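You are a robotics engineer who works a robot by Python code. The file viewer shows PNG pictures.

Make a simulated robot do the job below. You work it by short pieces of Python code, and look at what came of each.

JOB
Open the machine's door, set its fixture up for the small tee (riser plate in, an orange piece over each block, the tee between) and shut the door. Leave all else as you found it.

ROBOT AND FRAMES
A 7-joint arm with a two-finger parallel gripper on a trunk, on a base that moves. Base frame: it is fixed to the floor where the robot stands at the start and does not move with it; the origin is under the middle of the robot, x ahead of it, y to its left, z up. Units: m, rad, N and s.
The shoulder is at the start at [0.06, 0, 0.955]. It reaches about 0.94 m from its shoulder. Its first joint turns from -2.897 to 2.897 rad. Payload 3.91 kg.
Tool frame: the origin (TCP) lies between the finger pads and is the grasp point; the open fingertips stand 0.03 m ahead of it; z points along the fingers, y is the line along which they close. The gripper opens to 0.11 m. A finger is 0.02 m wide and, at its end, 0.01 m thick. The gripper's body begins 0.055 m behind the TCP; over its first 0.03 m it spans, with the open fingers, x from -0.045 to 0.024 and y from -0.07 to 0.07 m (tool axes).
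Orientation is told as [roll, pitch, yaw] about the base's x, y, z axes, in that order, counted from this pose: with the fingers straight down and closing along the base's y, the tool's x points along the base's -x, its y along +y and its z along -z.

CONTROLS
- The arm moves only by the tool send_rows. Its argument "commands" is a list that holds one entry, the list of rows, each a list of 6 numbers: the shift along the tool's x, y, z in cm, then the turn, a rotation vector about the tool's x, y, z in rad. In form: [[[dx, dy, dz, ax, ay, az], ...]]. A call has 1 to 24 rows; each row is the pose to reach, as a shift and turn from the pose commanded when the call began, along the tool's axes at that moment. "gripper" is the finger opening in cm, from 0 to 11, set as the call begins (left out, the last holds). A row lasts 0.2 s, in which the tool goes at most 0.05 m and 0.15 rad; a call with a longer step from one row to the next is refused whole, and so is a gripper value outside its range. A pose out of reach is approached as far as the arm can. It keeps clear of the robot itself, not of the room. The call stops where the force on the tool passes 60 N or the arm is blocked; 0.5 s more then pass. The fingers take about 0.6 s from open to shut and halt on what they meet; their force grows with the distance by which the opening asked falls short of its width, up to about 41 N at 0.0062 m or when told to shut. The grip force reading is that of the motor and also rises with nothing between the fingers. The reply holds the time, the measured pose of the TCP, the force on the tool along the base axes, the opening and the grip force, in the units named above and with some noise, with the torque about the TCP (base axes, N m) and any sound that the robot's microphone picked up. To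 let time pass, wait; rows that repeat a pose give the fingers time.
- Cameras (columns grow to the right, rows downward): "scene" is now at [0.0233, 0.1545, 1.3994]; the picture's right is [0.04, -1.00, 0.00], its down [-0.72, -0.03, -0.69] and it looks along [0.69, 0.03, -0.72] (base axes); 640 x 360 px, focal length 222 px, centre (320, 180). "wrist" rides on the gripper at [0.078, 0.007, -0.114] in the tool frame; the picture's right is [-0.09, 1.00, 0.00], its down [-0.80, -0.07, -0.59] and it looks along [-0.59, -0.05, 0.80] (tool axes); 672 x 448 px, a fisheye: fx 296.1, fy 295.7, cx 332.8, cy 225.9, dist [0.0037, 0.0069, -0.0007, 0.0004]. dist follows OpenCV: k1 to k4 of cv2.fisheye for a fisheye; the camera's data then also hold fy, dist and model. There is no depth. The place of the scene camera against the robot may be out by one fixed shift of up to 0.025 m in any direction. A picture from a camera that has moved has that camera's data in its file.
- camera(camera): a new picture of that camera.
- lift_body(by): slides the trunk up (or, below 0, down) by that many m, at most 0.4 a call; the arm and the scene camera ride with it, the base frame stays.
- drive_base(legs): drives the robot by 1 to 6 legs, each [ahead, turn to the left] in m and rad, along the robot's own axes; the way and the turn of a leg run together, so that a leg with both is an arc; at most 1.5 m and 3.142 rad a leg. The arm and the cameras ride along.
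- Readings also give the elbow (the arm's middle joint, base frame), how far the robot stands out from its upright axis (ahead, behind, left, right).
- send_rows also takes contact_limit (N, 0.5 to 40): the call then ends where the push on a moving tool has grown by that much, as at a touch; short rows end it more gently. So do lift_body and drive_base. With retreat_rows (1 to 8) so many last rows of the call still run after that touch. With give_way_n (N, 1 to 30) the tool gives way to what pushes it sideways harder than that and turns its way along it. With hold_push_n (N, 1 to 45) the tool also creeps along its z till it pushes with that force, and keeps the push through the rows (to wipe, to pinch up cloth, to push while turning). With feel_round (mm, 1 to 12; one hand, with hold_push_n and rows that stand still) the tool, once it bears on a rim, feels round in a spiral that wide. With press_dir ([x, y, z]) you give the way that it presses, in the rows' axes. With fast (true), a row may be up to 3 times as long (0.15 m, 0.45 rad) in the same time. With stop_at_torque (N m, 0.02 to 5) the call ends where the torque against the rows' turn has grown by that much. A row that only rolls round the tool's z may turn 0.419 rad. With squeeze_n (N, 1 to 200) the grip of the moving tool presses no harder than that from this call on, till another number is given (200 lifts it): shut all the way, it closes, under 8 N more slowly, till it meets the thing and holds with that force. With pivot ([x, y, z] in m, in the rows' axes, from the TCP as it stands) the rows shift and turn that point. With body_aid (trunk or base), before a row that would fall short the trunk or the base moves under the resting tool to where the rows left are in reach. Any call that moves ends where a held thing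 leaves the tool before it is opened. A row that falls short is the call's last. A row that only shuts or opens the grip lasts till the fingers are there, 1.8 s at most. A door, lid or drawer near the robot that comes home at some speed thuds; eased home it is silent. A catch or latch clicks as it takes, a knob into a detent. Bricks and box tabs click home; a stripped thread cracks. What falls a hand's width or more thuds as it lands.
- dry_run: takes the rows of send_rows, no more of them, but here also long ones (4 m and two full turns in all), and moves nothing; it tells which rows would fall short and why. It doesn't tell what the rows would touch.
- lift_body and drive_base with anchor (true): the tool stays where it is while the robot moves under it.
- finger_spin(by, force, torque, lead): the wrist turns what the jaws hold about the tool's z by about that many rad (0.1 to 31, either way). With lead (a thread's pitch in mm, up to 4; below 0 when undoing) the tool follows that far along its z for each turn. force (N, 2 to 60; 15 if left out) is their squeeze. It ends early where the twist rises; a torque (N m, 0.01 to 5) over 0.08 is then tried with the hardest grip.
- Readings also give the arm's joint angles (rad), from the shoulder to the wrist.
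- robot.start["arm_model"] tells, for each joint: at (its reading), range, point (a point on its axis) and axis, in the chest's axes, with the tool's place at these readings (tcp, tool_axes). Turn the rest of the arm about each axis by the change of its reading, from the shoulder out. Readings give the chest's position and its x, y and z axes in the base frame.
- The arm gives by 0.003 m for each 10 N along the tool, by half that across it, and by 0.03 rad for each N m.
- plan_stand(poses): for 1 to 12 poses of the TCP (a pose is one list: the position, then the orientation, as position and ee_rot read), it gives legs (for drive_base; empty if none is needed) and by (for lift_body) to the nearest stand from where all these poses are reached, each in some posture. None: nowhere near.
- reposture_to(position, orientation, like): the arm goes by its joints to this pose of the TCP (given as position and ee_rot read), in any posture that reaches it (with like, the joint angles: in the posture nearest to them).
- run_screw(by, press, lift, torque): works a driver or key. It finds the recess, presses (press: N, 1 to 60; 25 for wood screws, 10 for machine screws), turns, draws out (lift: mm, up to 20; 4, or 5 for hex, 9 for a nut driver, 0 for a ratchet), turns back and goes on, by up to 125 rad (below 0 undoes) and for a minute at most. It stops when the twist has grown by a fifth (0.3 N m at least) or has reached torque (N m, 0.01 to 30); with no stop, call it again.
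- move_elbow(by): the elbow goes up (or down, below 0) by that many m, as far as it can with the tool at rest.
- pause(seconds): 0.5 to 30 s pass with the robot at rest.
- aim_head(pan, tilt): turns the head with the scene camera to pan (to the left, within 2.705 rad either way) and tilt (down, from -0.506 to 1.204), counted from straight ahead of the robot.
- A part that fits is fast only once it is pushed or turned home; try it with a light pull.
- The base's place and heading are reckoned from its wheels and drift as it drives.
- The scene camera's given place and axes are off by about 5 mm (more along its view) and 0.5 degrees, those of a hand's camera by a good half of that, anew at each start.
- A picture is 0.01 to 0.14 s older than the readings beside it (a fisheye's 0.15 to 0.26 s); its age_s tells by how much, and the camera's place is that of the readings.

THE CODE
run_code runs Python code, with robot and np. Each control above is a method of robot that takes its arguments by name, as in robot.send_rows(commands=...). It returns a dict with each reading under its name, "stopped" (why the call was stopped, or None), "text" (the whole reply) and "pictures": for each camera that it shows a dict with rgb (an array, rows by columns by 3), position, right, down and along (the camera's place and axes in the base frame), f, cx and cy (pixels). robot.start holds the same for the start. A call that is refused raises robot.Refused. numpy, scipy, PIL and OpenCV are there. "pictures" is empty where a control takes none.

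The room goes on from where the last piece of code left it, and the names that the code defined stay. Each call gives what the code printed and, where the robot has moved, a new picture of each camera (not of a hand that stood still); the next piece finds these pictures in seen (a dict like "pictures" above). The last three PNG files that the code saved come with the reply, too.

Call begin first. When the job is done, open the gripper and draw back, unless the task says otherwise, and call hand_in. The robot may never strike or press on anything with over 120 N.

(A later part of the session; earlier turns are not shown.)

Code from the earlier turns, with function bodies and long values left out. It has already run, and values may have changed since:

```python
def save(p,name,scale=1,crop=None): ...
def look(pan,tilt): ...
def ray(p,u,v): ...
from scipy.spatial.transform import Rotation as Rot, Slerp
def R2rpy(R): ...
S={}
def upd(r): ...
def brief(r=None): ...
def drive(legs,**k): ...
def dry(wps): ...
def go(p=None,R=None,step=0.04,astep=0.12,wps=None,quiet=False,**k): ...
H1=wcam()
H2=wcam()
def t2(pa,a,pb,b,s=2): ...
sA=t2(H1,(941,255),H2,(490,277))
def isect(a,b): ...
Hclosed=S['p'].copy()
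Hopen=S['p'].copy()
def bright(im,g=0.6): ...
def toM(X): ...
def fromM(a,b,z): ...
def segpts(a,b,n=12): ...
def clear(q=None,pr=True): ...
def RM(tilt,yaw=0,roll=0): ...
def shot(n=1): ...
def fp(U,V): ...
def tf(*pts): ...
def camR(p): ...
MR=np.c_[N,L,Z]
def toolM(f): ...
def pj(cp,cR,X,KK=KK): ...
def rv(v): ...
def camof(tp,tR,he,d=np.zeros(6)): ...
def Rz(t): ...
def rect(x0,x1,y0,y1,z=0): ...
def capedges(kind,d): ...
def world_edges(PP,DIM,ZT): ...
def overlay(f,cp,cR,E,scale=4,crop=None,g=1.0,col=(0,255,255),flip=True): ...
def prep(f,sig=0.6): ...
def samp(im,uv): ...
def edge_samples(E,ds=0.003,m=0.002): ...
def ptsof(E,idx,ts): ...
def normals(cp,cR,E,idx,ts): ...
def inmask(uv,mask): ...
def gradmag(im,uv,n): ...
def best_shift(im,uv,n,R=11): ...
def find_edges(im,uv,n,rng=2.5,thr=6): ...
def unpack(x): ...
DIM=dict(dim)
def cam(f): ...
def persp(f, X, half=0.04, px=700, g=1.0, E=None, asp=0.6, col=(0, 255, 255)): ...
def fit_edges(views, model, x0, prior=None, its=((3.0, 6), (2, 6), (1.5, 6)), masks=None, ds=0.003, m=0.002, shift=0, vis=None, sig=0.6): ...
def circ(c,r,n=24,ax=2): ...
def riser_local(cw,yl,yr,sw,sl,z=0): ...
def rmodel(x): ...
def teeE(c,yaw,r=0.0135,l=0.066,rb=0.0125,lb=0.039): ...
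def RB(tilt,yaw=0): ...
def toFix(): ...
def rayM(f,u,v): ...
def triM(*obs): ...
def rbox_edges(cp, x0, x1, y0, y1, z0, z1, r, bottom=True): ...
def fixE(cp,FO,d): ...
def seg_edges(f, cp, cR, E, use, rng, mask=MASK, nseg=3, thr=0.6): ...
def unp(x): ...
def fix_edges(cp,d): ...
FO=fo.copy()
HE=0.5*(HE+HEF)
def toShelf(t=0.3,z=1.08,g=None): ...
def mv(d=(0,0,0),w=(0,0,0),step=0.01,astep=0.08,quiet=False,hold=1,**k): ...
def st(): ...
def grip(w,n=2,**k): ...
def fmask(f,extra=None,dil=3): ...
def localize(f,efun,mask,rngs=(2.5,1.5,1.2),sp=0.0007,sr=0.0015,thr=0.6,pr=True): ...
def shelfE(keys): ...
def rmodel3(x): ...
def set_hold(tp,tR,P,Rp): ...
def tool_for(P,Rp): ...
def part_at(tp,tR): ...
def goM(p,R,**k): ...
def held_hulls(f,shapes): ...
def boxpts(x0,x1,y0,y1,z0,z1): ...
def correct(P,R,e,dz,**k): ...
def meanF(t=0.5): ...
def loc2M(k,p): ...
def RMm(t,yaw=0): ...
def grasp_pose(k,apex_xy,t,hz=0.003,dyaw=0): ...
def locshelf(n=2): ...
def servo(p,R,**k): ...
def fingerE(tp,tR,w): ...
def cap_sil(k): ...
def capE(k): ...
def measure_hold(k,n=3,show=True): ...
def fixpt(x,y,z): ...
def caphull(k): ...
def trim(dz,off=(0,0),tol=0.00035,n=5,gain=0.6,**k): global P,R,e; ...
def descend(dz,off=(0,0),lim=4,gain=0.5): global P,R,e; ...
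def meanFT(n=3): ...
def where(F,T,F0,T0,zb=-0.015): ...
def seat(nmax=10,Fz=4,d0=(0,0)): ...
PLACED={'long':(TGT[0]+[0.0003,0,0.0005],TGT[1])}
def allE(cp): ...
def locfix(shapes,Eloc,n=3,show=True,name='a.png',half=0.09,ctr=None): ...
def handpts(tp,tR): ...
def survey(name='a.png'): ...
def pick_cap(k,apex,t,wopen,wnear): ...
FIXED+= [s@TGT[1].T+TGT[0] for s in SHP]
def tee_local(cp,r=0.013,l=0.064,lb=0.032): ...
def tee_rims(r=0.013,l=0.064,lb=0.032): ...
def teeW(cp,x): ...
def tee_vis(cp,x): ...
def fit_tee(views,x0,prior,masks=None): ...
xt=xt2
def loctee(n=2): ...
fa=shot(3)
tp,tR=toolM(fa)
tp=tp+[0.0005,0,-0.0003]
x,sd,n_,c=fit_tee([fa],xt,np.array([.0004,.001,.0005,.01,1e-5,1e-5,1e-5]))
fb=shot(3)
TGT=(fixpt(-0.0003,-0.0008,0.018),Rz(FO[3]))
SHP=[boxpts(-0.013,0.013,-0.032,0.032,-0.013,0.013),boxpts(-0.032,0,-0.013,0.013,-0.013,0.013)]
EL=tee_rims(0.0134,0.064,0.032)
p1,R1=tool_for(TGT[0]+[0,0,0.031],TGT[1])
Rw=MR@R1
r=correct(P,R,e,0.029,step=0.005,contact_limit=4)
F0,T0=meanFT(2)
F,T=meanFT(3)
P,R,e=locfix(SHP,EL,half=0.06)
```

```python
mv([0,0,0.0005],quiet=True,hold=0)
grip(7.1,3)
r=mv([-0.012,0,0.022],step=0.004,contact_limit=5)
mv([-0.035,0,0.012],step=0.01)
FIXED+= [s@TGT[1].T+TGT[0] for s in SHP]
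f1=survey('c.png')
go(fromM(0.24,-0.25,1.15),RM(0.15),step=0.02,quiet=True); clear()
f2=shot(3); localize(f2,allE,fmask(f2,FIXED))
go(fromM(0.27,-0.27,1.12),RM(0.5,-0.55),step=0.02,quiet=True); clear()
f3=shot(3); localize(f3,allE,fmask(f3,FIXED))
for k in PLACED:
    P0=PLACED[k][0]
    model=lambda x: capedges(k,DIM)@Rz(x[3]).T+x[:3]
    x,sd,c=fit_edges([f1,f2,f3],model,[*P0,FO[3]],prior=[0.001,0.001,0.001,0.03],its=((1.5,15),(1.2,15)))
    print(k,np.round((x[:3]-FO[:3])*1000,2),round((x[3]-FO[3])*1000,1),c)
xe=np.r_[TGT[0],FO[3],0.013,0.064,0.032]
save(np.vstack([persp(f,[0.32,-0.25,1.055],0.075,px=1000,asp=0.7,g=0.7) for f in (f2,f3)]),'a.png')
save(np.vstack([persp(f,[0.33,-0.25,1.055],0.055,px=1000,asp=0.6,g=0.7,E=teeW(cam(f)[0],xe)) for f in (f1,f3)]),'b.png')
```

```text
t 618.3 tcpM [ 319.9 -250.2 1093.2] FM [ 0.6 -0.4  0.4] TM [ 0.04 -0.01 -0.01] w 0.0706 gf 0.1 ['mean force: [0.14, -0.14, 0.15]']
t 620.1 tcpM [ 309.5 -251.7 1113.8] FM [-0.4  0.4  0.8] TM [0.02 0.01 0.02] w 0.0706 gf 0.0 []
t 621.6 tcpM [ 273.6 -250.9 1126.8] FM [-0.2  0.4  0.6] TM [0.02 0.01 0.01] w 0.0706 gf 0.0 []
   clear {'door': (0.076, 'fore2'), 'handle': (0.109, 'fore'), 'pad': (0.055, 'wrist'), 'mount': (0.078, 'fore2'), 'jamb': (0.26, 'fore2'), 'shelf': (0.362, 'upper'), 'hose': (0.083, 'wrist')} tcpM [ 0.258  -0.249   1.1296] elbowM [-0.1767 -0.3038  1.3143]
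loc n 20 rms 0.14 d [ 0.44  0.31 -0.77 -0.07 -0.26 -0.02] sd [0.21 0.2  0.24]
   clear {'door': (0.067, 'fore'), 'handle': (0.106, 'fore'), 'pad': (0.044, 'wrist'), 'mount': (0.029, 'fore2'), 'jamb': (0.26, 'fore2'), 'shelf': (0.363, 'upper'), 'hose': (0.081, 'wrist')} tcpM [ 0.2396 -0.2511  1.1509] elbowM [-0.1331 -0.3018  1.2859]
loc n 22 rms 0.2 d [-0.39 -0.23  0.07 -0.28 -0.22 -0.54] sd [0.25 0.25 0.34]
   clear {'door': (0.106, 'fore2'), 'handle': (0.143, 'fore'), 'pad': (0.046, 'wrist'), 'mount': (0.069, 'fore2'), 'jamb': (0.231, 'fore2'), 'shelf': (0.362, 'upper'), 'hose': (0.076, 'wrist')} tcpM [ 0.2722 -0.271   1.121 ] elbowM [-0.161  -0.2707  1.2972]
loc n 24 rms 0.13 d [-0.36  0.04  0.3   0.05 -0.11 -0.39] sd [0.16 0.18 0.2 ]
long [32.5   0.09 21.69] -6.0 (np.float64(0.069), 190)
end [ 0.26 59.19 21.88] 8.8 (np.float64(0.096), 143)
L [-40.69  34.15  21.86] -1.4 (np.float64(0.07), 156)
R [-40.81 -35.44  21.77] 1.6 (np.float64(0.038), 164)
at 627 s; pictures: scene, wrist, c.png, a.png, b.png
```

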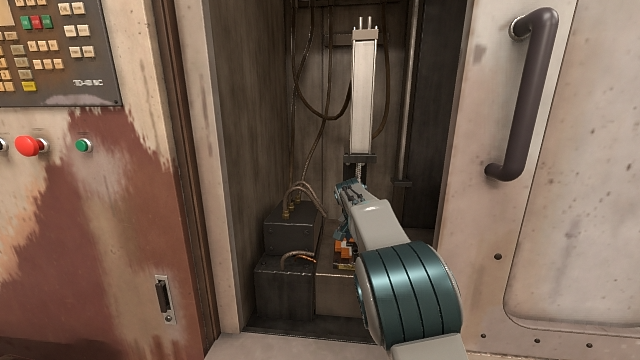

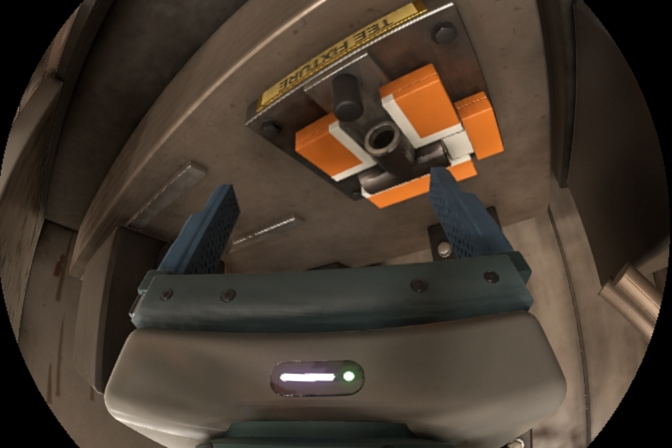

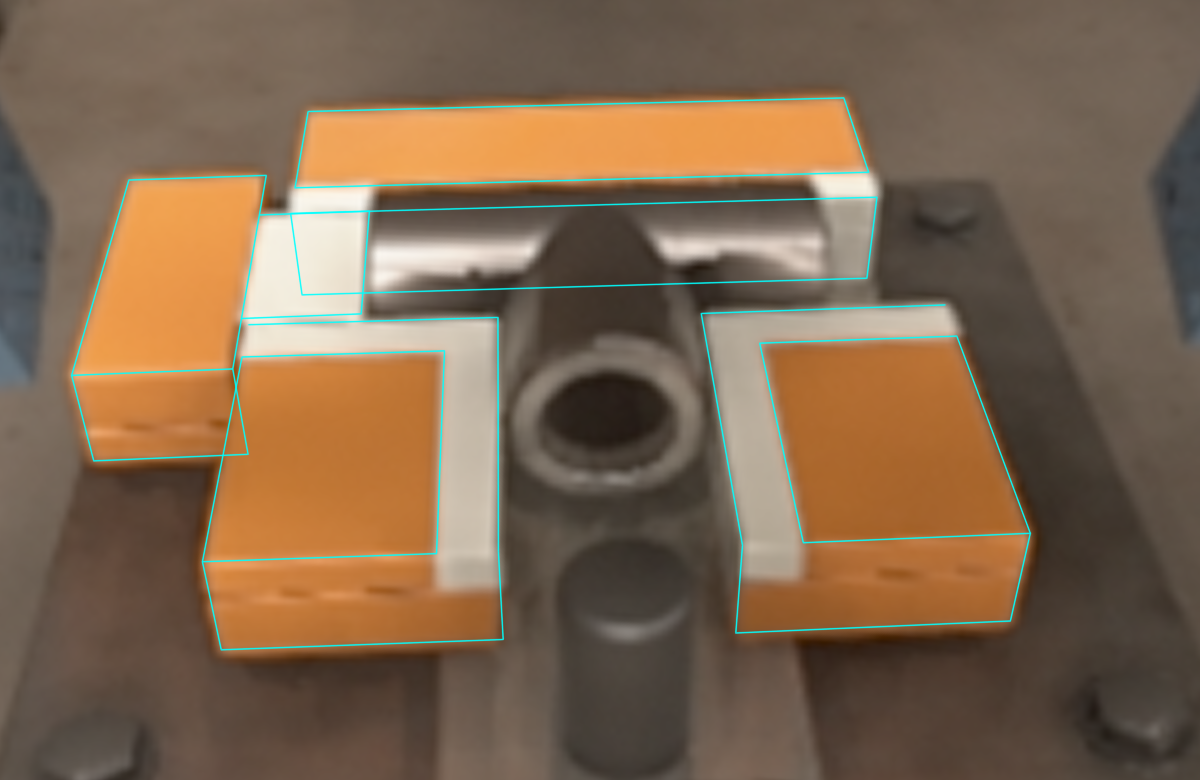

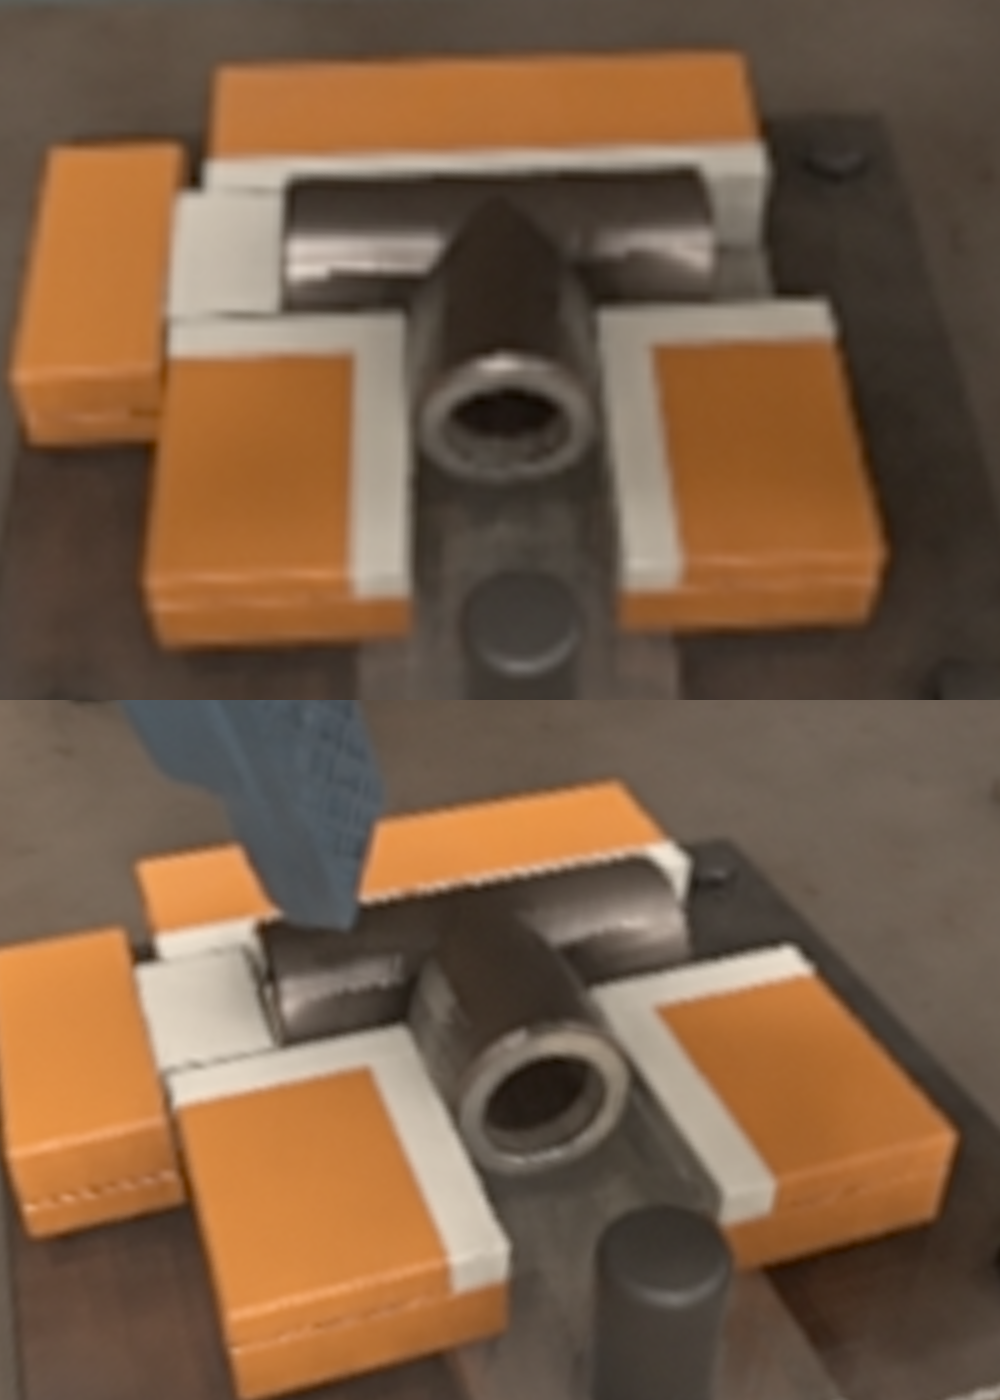

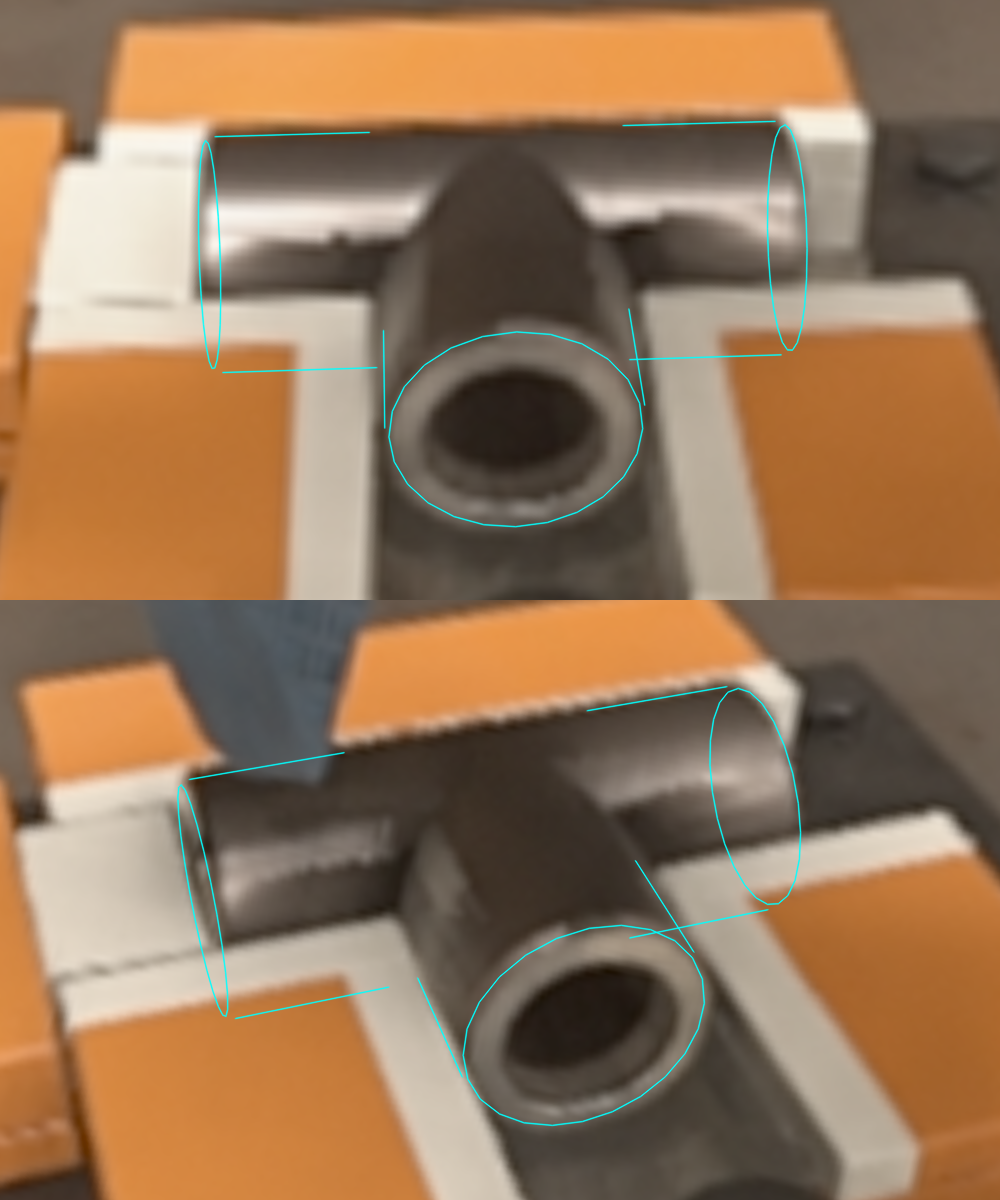

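```python
go(wps=[(fromM(0.2,-0.25,1.15),RM(0.55,-0.2)),(fromM(0.05,-0.24,1.17),RM(0.6)),(fromM(-0.06,-0.26,1.2),RM(0.6))],quiet=True); st(); clear()
Rt=RM(1.15)
print(toM(Hopen),toM(Hclosed))
dry([(fromM(-0.11,-0.33,1.35),RM(0.9)),(fromM(-0.10,-0.47,1.47),Rt),(fromM(0,-0.47,1.46),Rt)]+[(fromM(0,-0.47+0.06*k,1.46),Rt) for k in range(1,9)])
print(robot.plan_stand(poses=[list(fromM(0,b,1.46))+list(R2rpy(Rt)) for b in(-0.47,-0.24,0.0)]))
```

```text
t 629.4 tcpM [ -59.7 -258.1 1200.9] FM [0.2 0.  0. ] TM [ 0.    0.   -0.02] w 0.1099 gf 0.2 []
   clear {'door': (0.156, 'wrist'), 'handle': (0.189, 'wrist'), 'pad': (0.376, 'wrist'), 'mount': (0.36, 'wrist'), 'jamb': (0.309, 'wrist'), 'shelf': (0.36, 'upper'), 'hose': (0.383, 'wrist')} tcpM [-0.0597 -0.2581  1.2009] elbowM [-0.4613 -0.4619  1.3374]
[-0.0019 -0.4693  1.4958] [0.     0.     1.4996]
every row is in reach
{'stopped': None, 'text': 'legs: [[0.0, -1.571], [-0.075, 0.0], [0.0, 1.571]]\nby: 0.1', 'legs': [[0.0, -1.571], [-0.075, 0.0], [0.0, 1.571]], 'by': 0.1, 'pictures': {}}
at 629 s; pictures: scene, wrist
```

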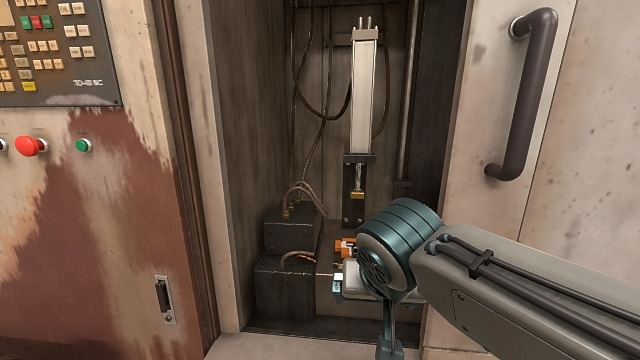

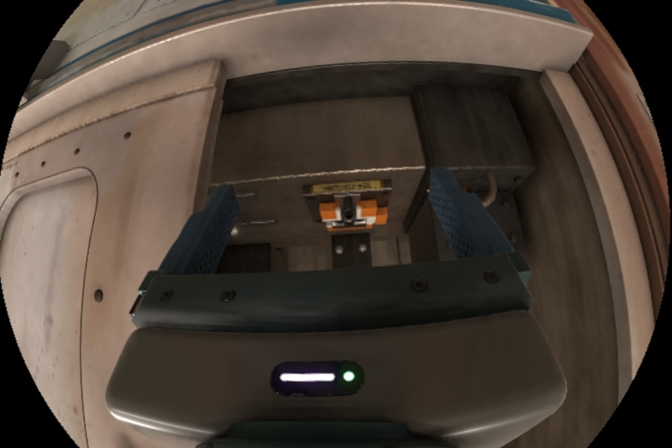

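```python
go(fromM(-0.12,-0.30,1.22),RM(0.6),quiet=True)
r=upd(robot.lift_body(by=0.08)); st()
go(wps=[(fromM(-0.12,-0.34,1.40),RM(0.95)),(fromM(-0.11,-0.38,1.46),Rt)],gripper=7,quiet=True); brief(); HA=shot(2)
go(fromM(-0.11,-0.52,1.46),Rt,quiet=True); brief(); HB_=shot(2)
save(np.vstack([HA['rgb'][:290],HB_['rgb'][:290]]),'a.png',2)
```

```text
t 632.0 tcpM [-121.2 -299.9 1301.7] FM [ 0.4 -0.1 -1.1] TM [0.   0.   0.01] w 0.1099 gf 0.0 []
t 633.4 pos [0.5806, 0.609, 1.4597] rot [0.004, -1.147, -0.101] F [0.2, 0.6, 1.0] T [0.02, -0.01, -0.01] w 0.0697 gf 0.2 stopped None
   q [-0.719, -0.829, -0.138, 1.915, -0.7, 1.047, 0.571] elbow [0.1284, 0.5012, 1.3435] base [0.2769, 0.6585, -0.121] trunk [-0.508, 0.102]
   >> joints allow a turn about the tool's z of: [0.0, -4.014]
t 635.2 pos [0.5693, 0.4699, 1.46] rot [-0.002, -1.155, -0.102] F [0.3, -0.3, 0.1] T [0.01, 0.04, -0.05] w 0.0697 gf 0.0 stopped None
   q [-0.824, -0.969, -0.408, 1.831, -0.742, 1.082, 0.286] elbow [0.123, 0.4473, 1.3062] base [0.2769, 0.6585, -0.121] trunk [-0.508, 0.102]
   >> joints allow a turn about the tool's z of: [0.698, -3.665]
at 636 s; pictures: scene, wrist, a.png
```

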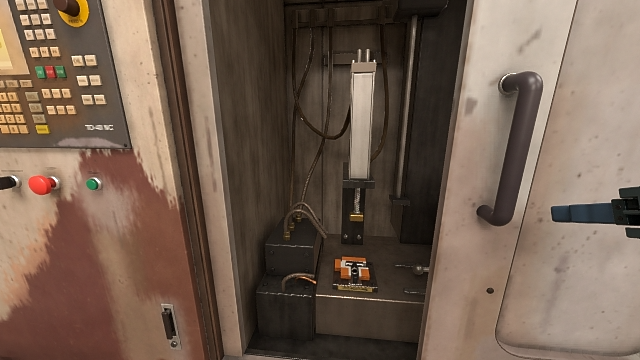

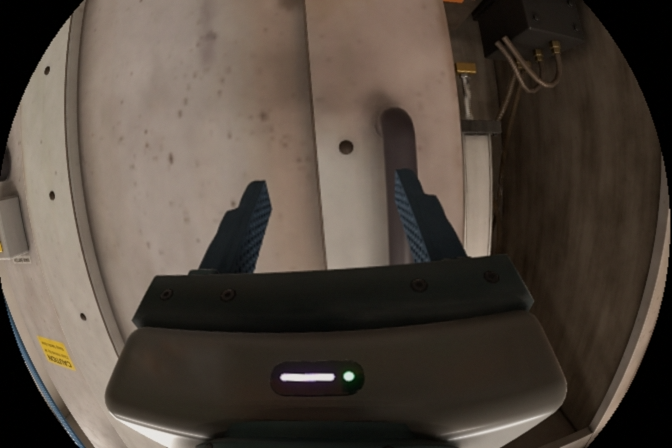

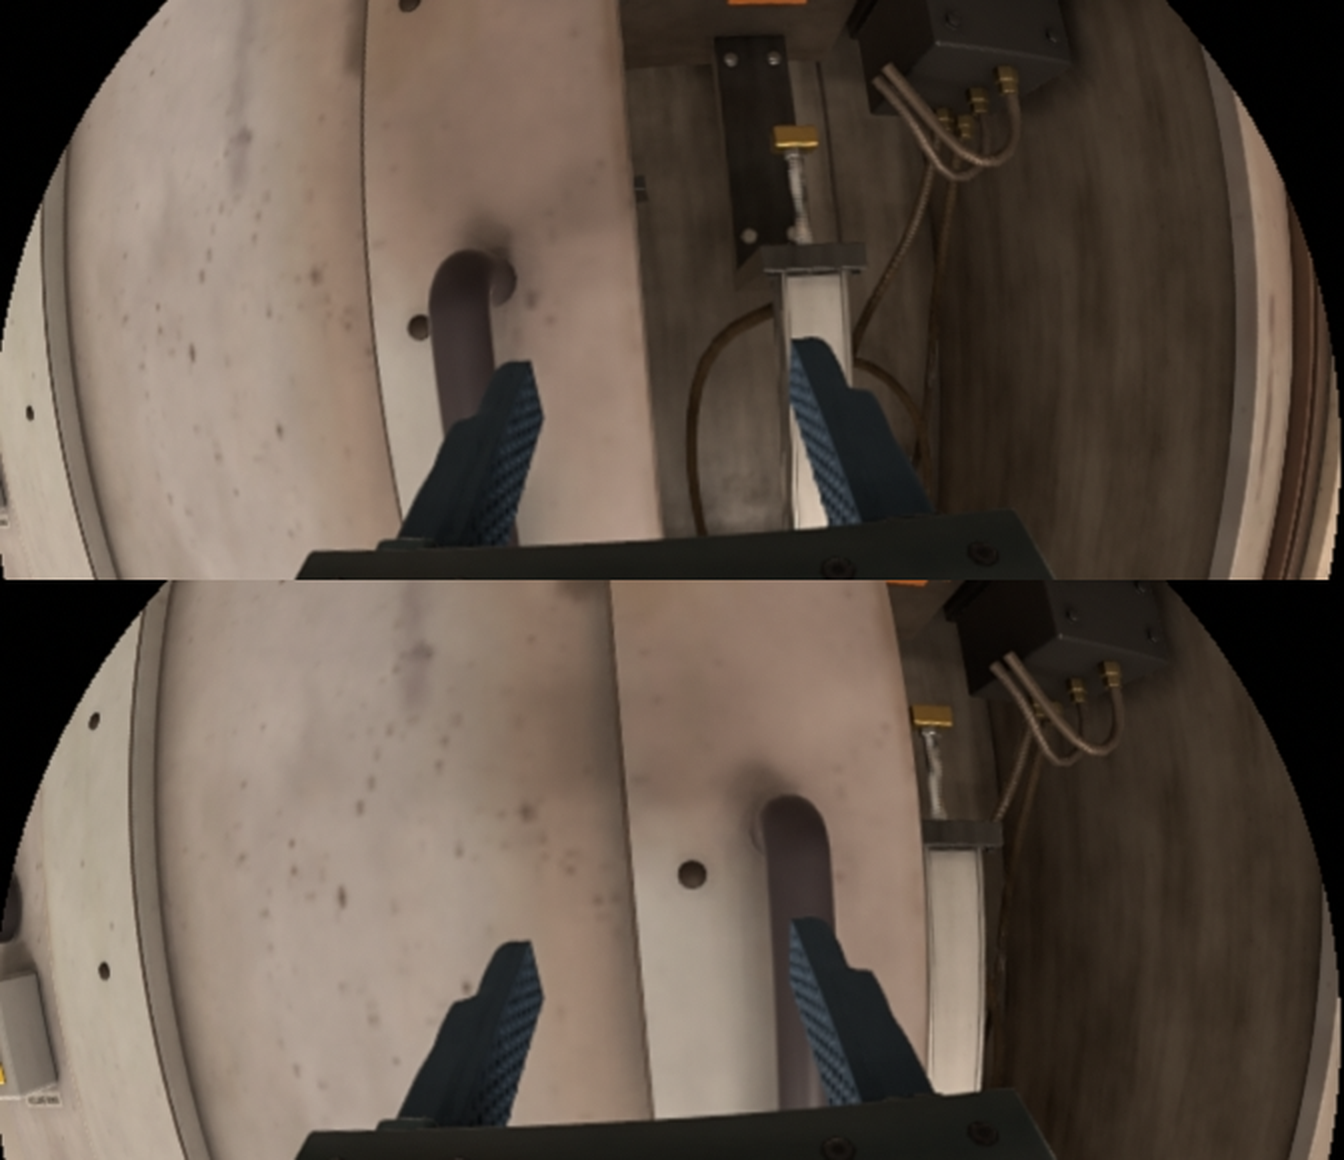

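```python
def bearM(f,u,v):
    o,d=ray(*rayM(f,u,v)); return o[:2],d[:2]/np.linalg.norm(d[:2])
bar=isect(bearM(HA,463/2-.25,345/2-.25),bearM(HB_,800.5/2-.25,(895-580)/2-.25)); print(bar)
print('screw',triM((HA,419/2-.25,327/2-.25),(HB_,692/2-.25,(874-580)/2-.25)))
hp=np.array([bar[0]-0.004,bar[1],1.475])
dry([(fromM(hp[0]-0.08,hp[1],hp[2]),Rt),(fromM(*hp),Rt)]+[(fromM(hp[0],hp[1]+0.06*k,hp[2]),Rt) for k in range(1,9)])
go(fromM(hp[0]-0.08,hp[1],hp[2]),Rt,quiet=True); st()
r=go(fromM(*hp),Rt,step=0.02,contact_limit=6,quiet=True); st()
if not r['stopped']: grip(3.4,1); grip(0,3)
```

```text
[-0.0075 -0.4664]
screw (array([ 0.0394, -0.5086,  1.4199]), [0.0, 0.0])
every row is in reach
t 636.7 tcpM [ -93.5 -468.1 1473.9] FM [-0.3 -0.3 -0.5] TM [ 0.01 -0.02 -0.01] w 0.0697 gf 0.0 []
t 640.4 tcpM [ -11.9 -465.2 1477.7] FM [ 0.3 -0.8  0. ] TM [-0.03 -0.    0.02] w 0.0697 gf 0.1 []
t 641.0 tcpM [ -11.4 -464.2 1475.2] FM [ 0.2 -0.5 -0.1] TM [-0.02 -0.04  0.01] w 0.0335 gf 0.0 ['mean force: [0.15, -0.06, -0.04]']
t 642.4 tcpM [ -10.1 -466.5 1476.3] FM [ 0.2 -3.3 -0.2] TM [-0.02 -0.   -0.04] w 0.027 gf 41.2 ['mean force: [0.06, -1.76, 0.08]']
at 642 s; pictures: scene, wrist
```

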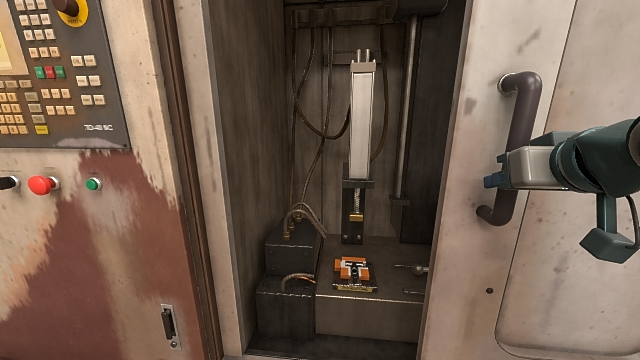

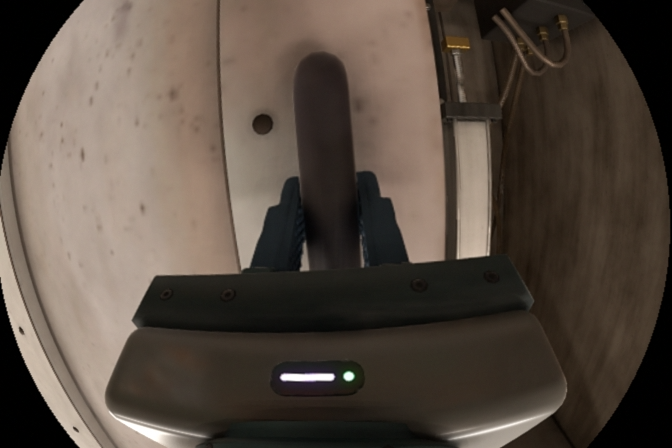

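```python
b0=toM(S['p'])[1]
while True:
    rem=b0+0.435-toM(S['p'])[1]
    if rem<0.004: break
    r=mv([0,min(0.09,rem),0],step=0.01,give_way_n=6,contact_limit=22,hold=0)
    print('   lean',np.round(np.array(r['chest axes'])[2,:2],4),r['robot x, y, heading'],r['joint angles'])
    if r['stopped']: break
```

```text
t 646.5 tcpM [ -11.2 -382.8 1477.1] FM [  1.5 -12.2  -0.2] TM [-0.01 -0.11 -0.13] w 0.027 gf 40.3 []
   lean [ 0.     -0.0019] [0.2769, 0.6585, -0.121] [-0.813, -0.62, -0.323, 1.784, -0.75, 0.913, 0.559]
t 650.6 tcpM [ -11.7 -293.9 1476.8] FM [  2.6 -13.7  -0.1] TM [-0.06 -0.11 -0.29] w 0.027 gf 41.7 []
   lean [ 0.0002 -0.0021] [0.2769, 0.6584, -0.121] [-0.728, -0.503, -0.119, 1.763, -0.766, 0.935, 0.74]
t 654.8 tcpM [ -11.1 -205.1 1476.5] FM [  2.9 -15.4  -0.6] TM [ 0.03 -0.08 -0.18] w 0.027 gf 40.9 []
   lean [ 0.0004 -0.0025] [0.2769, 0.6584, -0.121] [-0.672, -0.367, 0.089, 1.681, -0.815, 1.009, 0.915]
t 658.9 tcpM [ -11.3 -116.2 1475.3] FM [  5.5 -16.3  -0.3] TM [-0.03  0.05 -0.24] w 0.027 gf 41.4 []
   lean [ 0.0007 -0.0025] [0.2769, 0.6584, -0.121] [-0.658, -0.197, 0.29, 1.539, -0.915, 1.136, 1.077]
t 662.8 tcpM [ -11.7  -32.4 1475.6] FM [  7.4 -16.6   0.8] TM [ 0.    0.08 -0.25] w 0.027 gf 41.1 []
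   lean [ 0.001  -0.0026] [0.2769, 0.6584, -0.121] [-0.721, 0.012, 0.442, 1.339, -1.063, 1.307, 1.19]
at 663 s; pictures: scene, wrist
```

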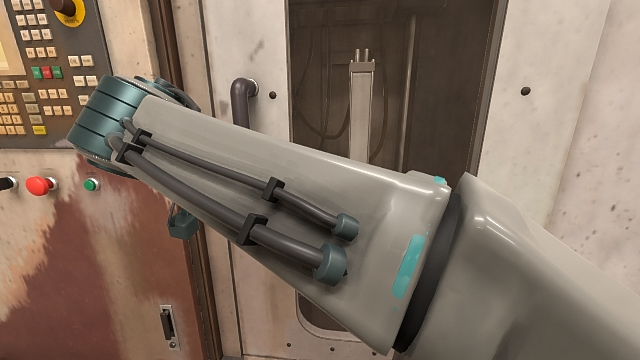

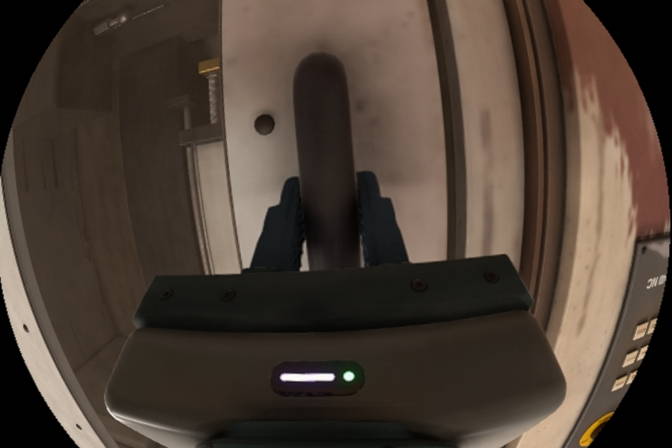

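```python
mv([0.001,0.02,0],step=0.004,contact_limit=10,hold=0)
for i in range(8):
    r=mv([0,0.004,0],step=0.002,hold=0,quiet=True); st(); F=meanF()
    print('   ',np.round(F,1),np.round(np.array(S['r']['chest axes'])[2,:2],4))
    if F[1]<-23 or r['stopped']: break
```

```text
t 664.5 tcpM [ -11.6  -12.5 1476.2] FM [  5.4 -18.8   0.1] TM [ 0.01  0.01 -0.27] w 0.027 gf 41.2 []
t 665.3 tcpM [ -10.8   -7.1 1476. ] FM [  4.8 -17.8  -0.1] TM [-0.01  0.06 -0.28] w 0.027 gf 41.2 []
    [  5.1 -18.1   0.6] [ 0.0008 -0.0027]
t 666.5 tcpM [ -11.    -3.5 1476.5] FM [  5.1 -17.8  -1. ] TM [-0.    0.04 -0.24] w 0.027 gf 41.0 []
    [  4.8 -19.2   0.2] [ 0.0007 -0.0028]
t 667.9 tcpM [ -11.     0.7 1475.4] FM [  5.1 -17.7  -0.4] TM [ 0.03  0.05 -0.27] w 0.027 gf 41.1 []
    [  4.9 -18.2   0.3] [ 0.0008 -0.0027]
t 669.0 tcpM [ -11.     2.  1477.4] FM [  6.  -22.   -0.7] TM [-0.02  0.16 -0.2 ] w 0.027 gf 41.1 ['heard: thud']
    [  5.3 -22.1  -1.7] [ 0.0008 -0.0033]
t 670.1 tcpM [ -11.     2.  1477.4] FM [  3.6 -29.1  -3.5] TM [0.04 0.05 0.12] w 0.027 gf 41.2 []
    [  3.7 -28.6  -3.4] [ 0.0006 -0.0043]
at 671 s; pictures: scene, wrist
```

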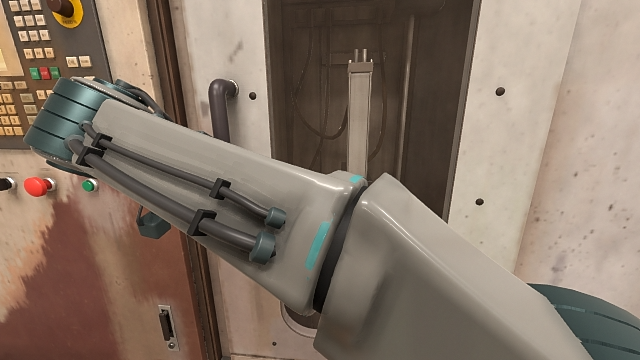

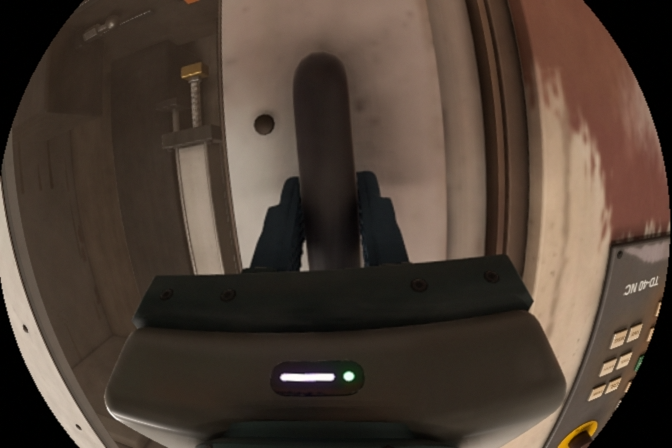

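```python
for i in range(8):
    r=mv([0,-0.003,0],step=0.003,hold=0,quiet=True); F=meanF(); print(np.round(F,1),np.round(toM(S['p'])*1000,1))
    if F[1]>-7: break
grip(7,3)
r=mv([-0.08,0,0.0],step=0.015,contact_limit=8)
C1=shot(2)
go(fromM(-0.11,-0.12,1.44),Rt,quiet=True); C2=shot(2)
save(np.vstack([C1['rgb'][:290],C2['rgb'][:290]]),'a.png',2)
```

```text
[  5.9 -24.8  -0.2] [ -11.     2.  1477.4]
[  5.7 -20.3  -0.3] [ -11.1    2.  1477.4]
[  7.2 -13.3  -0.3] [ -11.1    2.  1477.4]
[ 8.9 -7.3 -0. ] [ -11.1    2.  1477.4]
[10.1 -2.   2.1] [ -11.2    1.9 1477.4]
t 677.3 tcpM [ -11.3    1.4 1477.9] FM [ 0.  -1.4  0.6] TM [ 0.02 -0.01  0.02] w 0.0701 gf 0.0 ['mean force: [0.08, -0.35, -1.35]']
t 680.9 tcpM [ -98.8    4.  1476.8] FM [0.4 0.1 0.2] TM [-0.01 -0.   -0.01] w 0.0701 gf 0.1 []
at 684 s; pictures: scene, wrist, a.png
```

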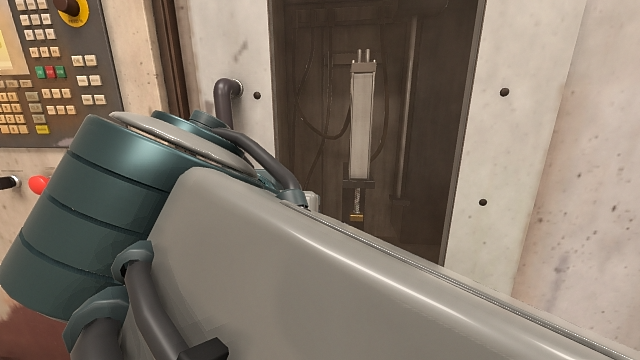

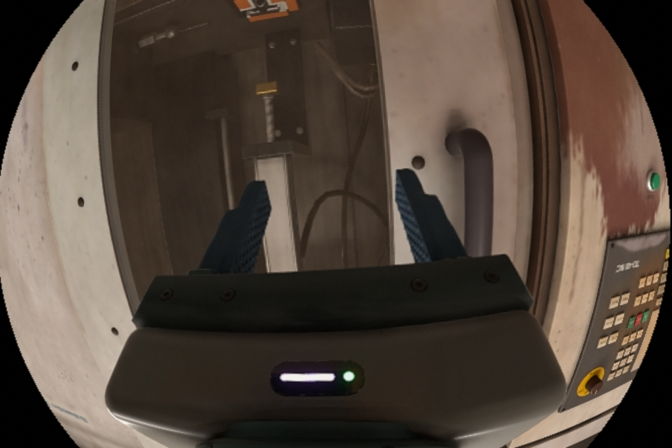

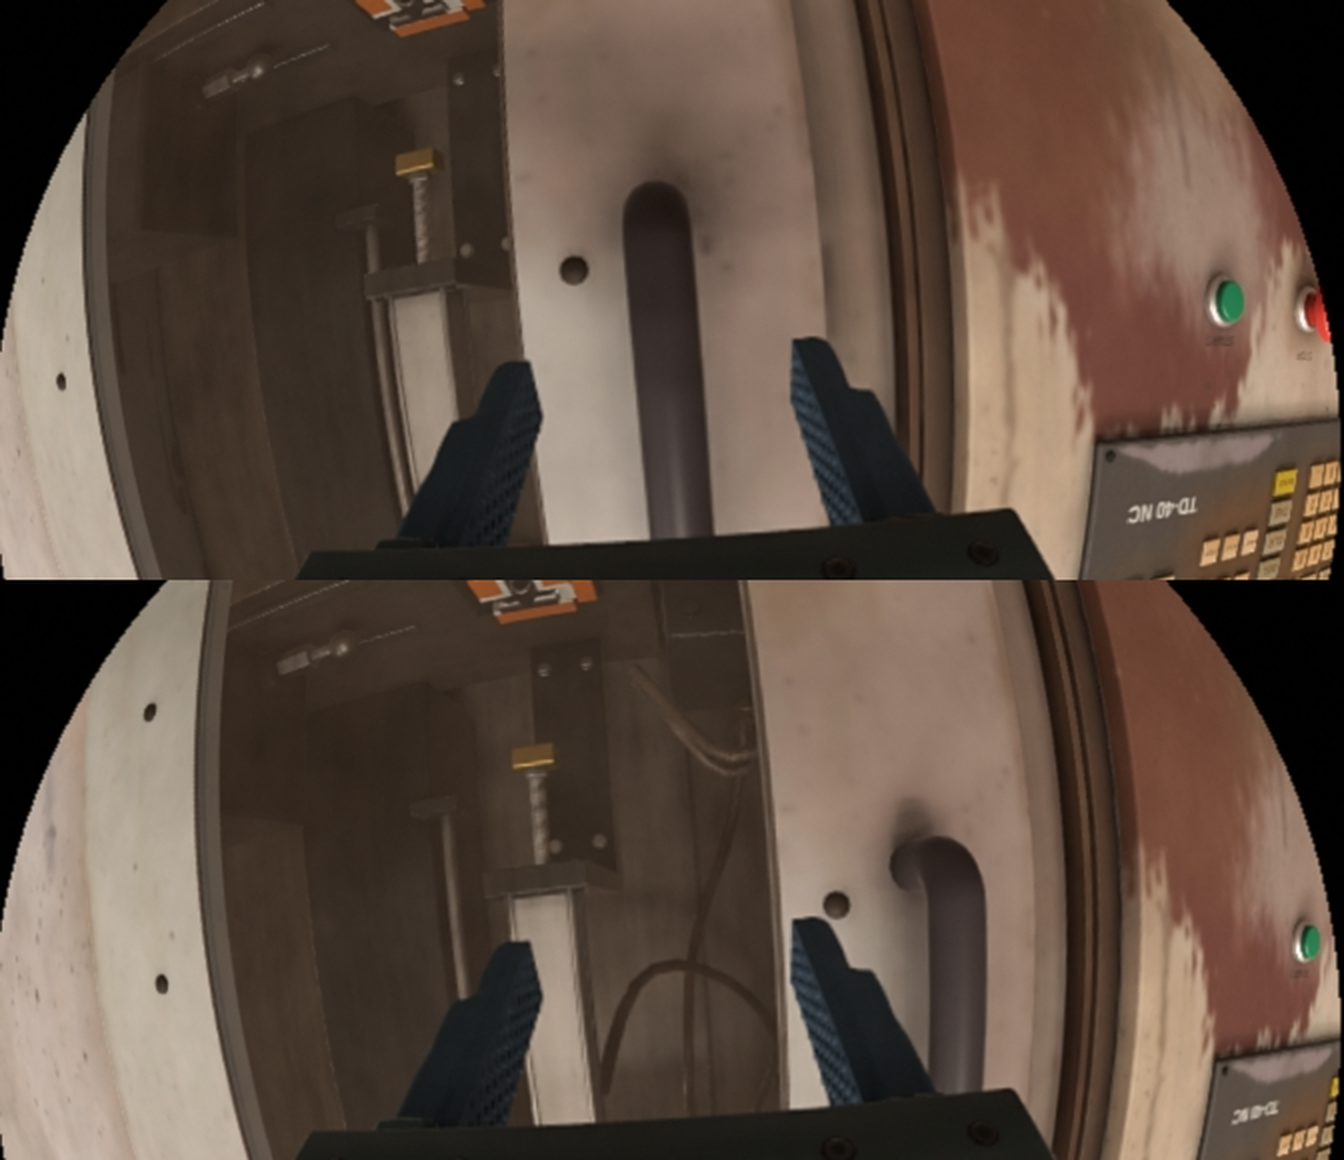

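```python
sn=triM((C1,574/2-.25,270/2-.25),(C2,836/2-.25,(904-580)/2-.25)); print('screw now',sn)
def onA(f,u,v,a):
    o,d=ray(*rayM(f,u,v)); return o+d*(a-o[0])/d[0]
gn=triM((C1,1230/2-.25,302/2-.25),(C2,1310/2-.25,(943-580)/2-.25)); print('green now',gn, 'offset',gn[0]-sn[0])
pc=onA(C1,1111/2-.25,456/2-.25,sn[0][0]+0.005); print('panel screw - door screw now',pc-sn[0])
s0=toM(sA[0]); o,d=ray(H2,1016/2-.25,447/2-.25); o=toM(o); d=MR.T@d; p0_=o+d*(s0[0]+0.005-o[0])/d[0]; print('at start',p0_-s0)
go(wps=[(fromM(-0.11,-0.2,1.36),RM(0.85)),(fromM(-0.05,-0.25,1.27),RM(0.7))],gripper=11,quiet=True); st()
V=shot(4); save(persp(V,[0.32,-0.25,1.055],0.12,px=1000,asp=0.7,g=0.65),'a.png')
```

```text
screw now (array([ 0.0404, -0.0389,  1.4205]), [0.0006, 0.0006])
green now (array([0.0109, 0.3199, 1.4419]), [0.0004, 0.0004]) offset [-0.0295  0.3588  0.0214]
panel screw - door screw now [0.005  0.2921 0.1132]
at start [0.005  0.2816 0.1096]
t 685.3 tcpM [ -49.7 -250.5 1271.5] FM [ 0.  -0.1 -0.5] TM [ 0.   -0.01  0.01] w 0.1101 gf 0.0 []
at 686 s; pictures: scene, wrist, a.png
```

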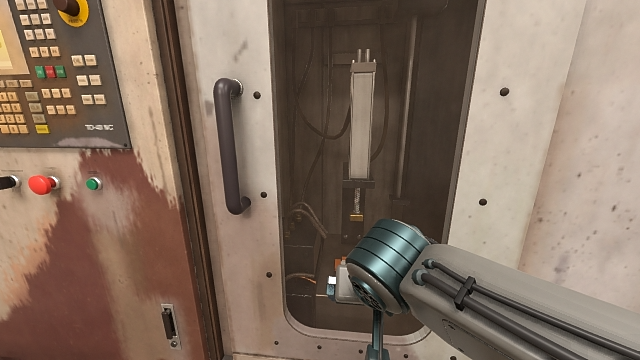

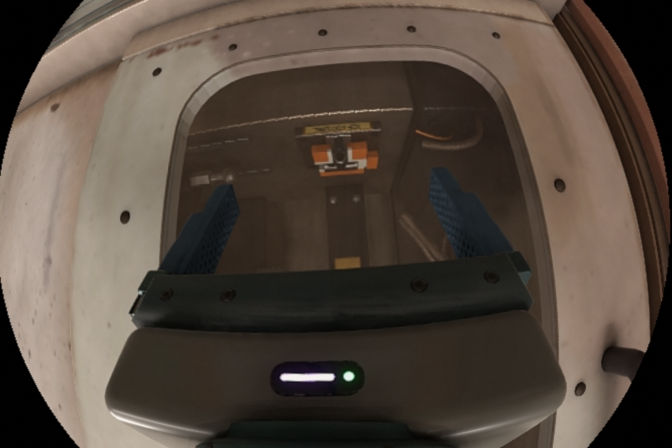

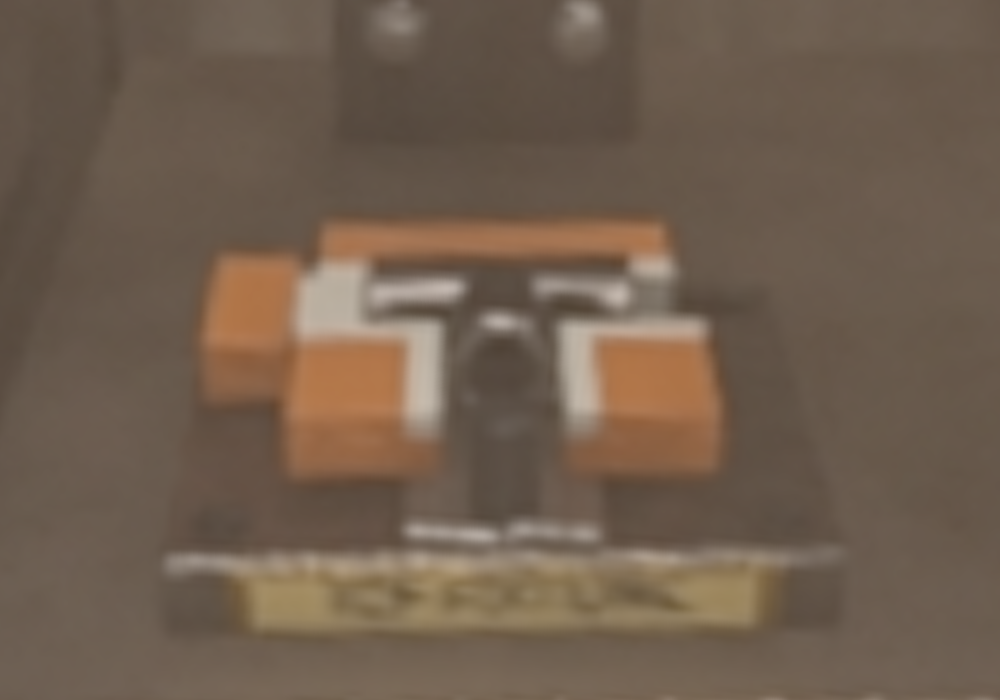

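```python
pn_=triM((C1,1111/2-.25,456/2-.25),(C2,1225/2-.25,(1056-580)/2-.25)); print('now',pn_[0]-sn[0],pn_[1])
ps=t2(H1,(1273,421),H2,(1016,447)); print('start',toM(ps[0])-s0,ps[1])
for da in (-0.012,-0.017,-0.022):
    pc=onA(C1,1111/2-.25,456/2-.25,sn[0][0]+da); p0_=o+d*(s0[0]+da-o[0])/d[0]; print(da,np.round((pc-sn[0])*1000,1),np.round((p0_-s0)*1000,1))
go(fromM(-0.14,-0.36,1.22),RM(0.2),quiet=True); st()
r=drive([[-0.15,0]])
pA=look(0.25,0.25); pB=look(-0.75,0.45)
save(np.vstack([pA['rgb'],pB['rgb']]),'a.png',2)
```

```text
now [-0.0224  0.2688  0.0998] [0.0051, 0.0051]
start [-0.0319  0.2603  0.1005] [0.0001, 0.0001]
-0.012 [-12.  277.5 108.1] [-12.  271.6 105.2]
-0.017 [-17.  273.3 106.6] [-17.  268.6 103.9]
-0.022 [-22.  269.  105.1] [-22.  265.7 102.6]
t 687.5 tcpM [-139.1 -359.2 1217.9] FM [ 0. -1.  0.] TM [0.03 0.01 0.  ] w 0.1101 gf 0.2 []
t 689.1 pos [0.4019, 0.6514, 1.2195] rot [0.008, -0.2, -0.094] F [-0.1, 0.4, -0.6] T [-0.02, -0.01, -0.01] w 0.1101 gf 0.1 stopped None
   q [-0.92, -0.691, -0.417, 2.211, -0.365, 1.405, 0.576] elbow [0.0463, 0.5026, 1.3776] base [0.1266, 0.6767, -0.113] trunk [-0.508, 0.102]
at 692 s; pictures: scene, wrist, a.png
```

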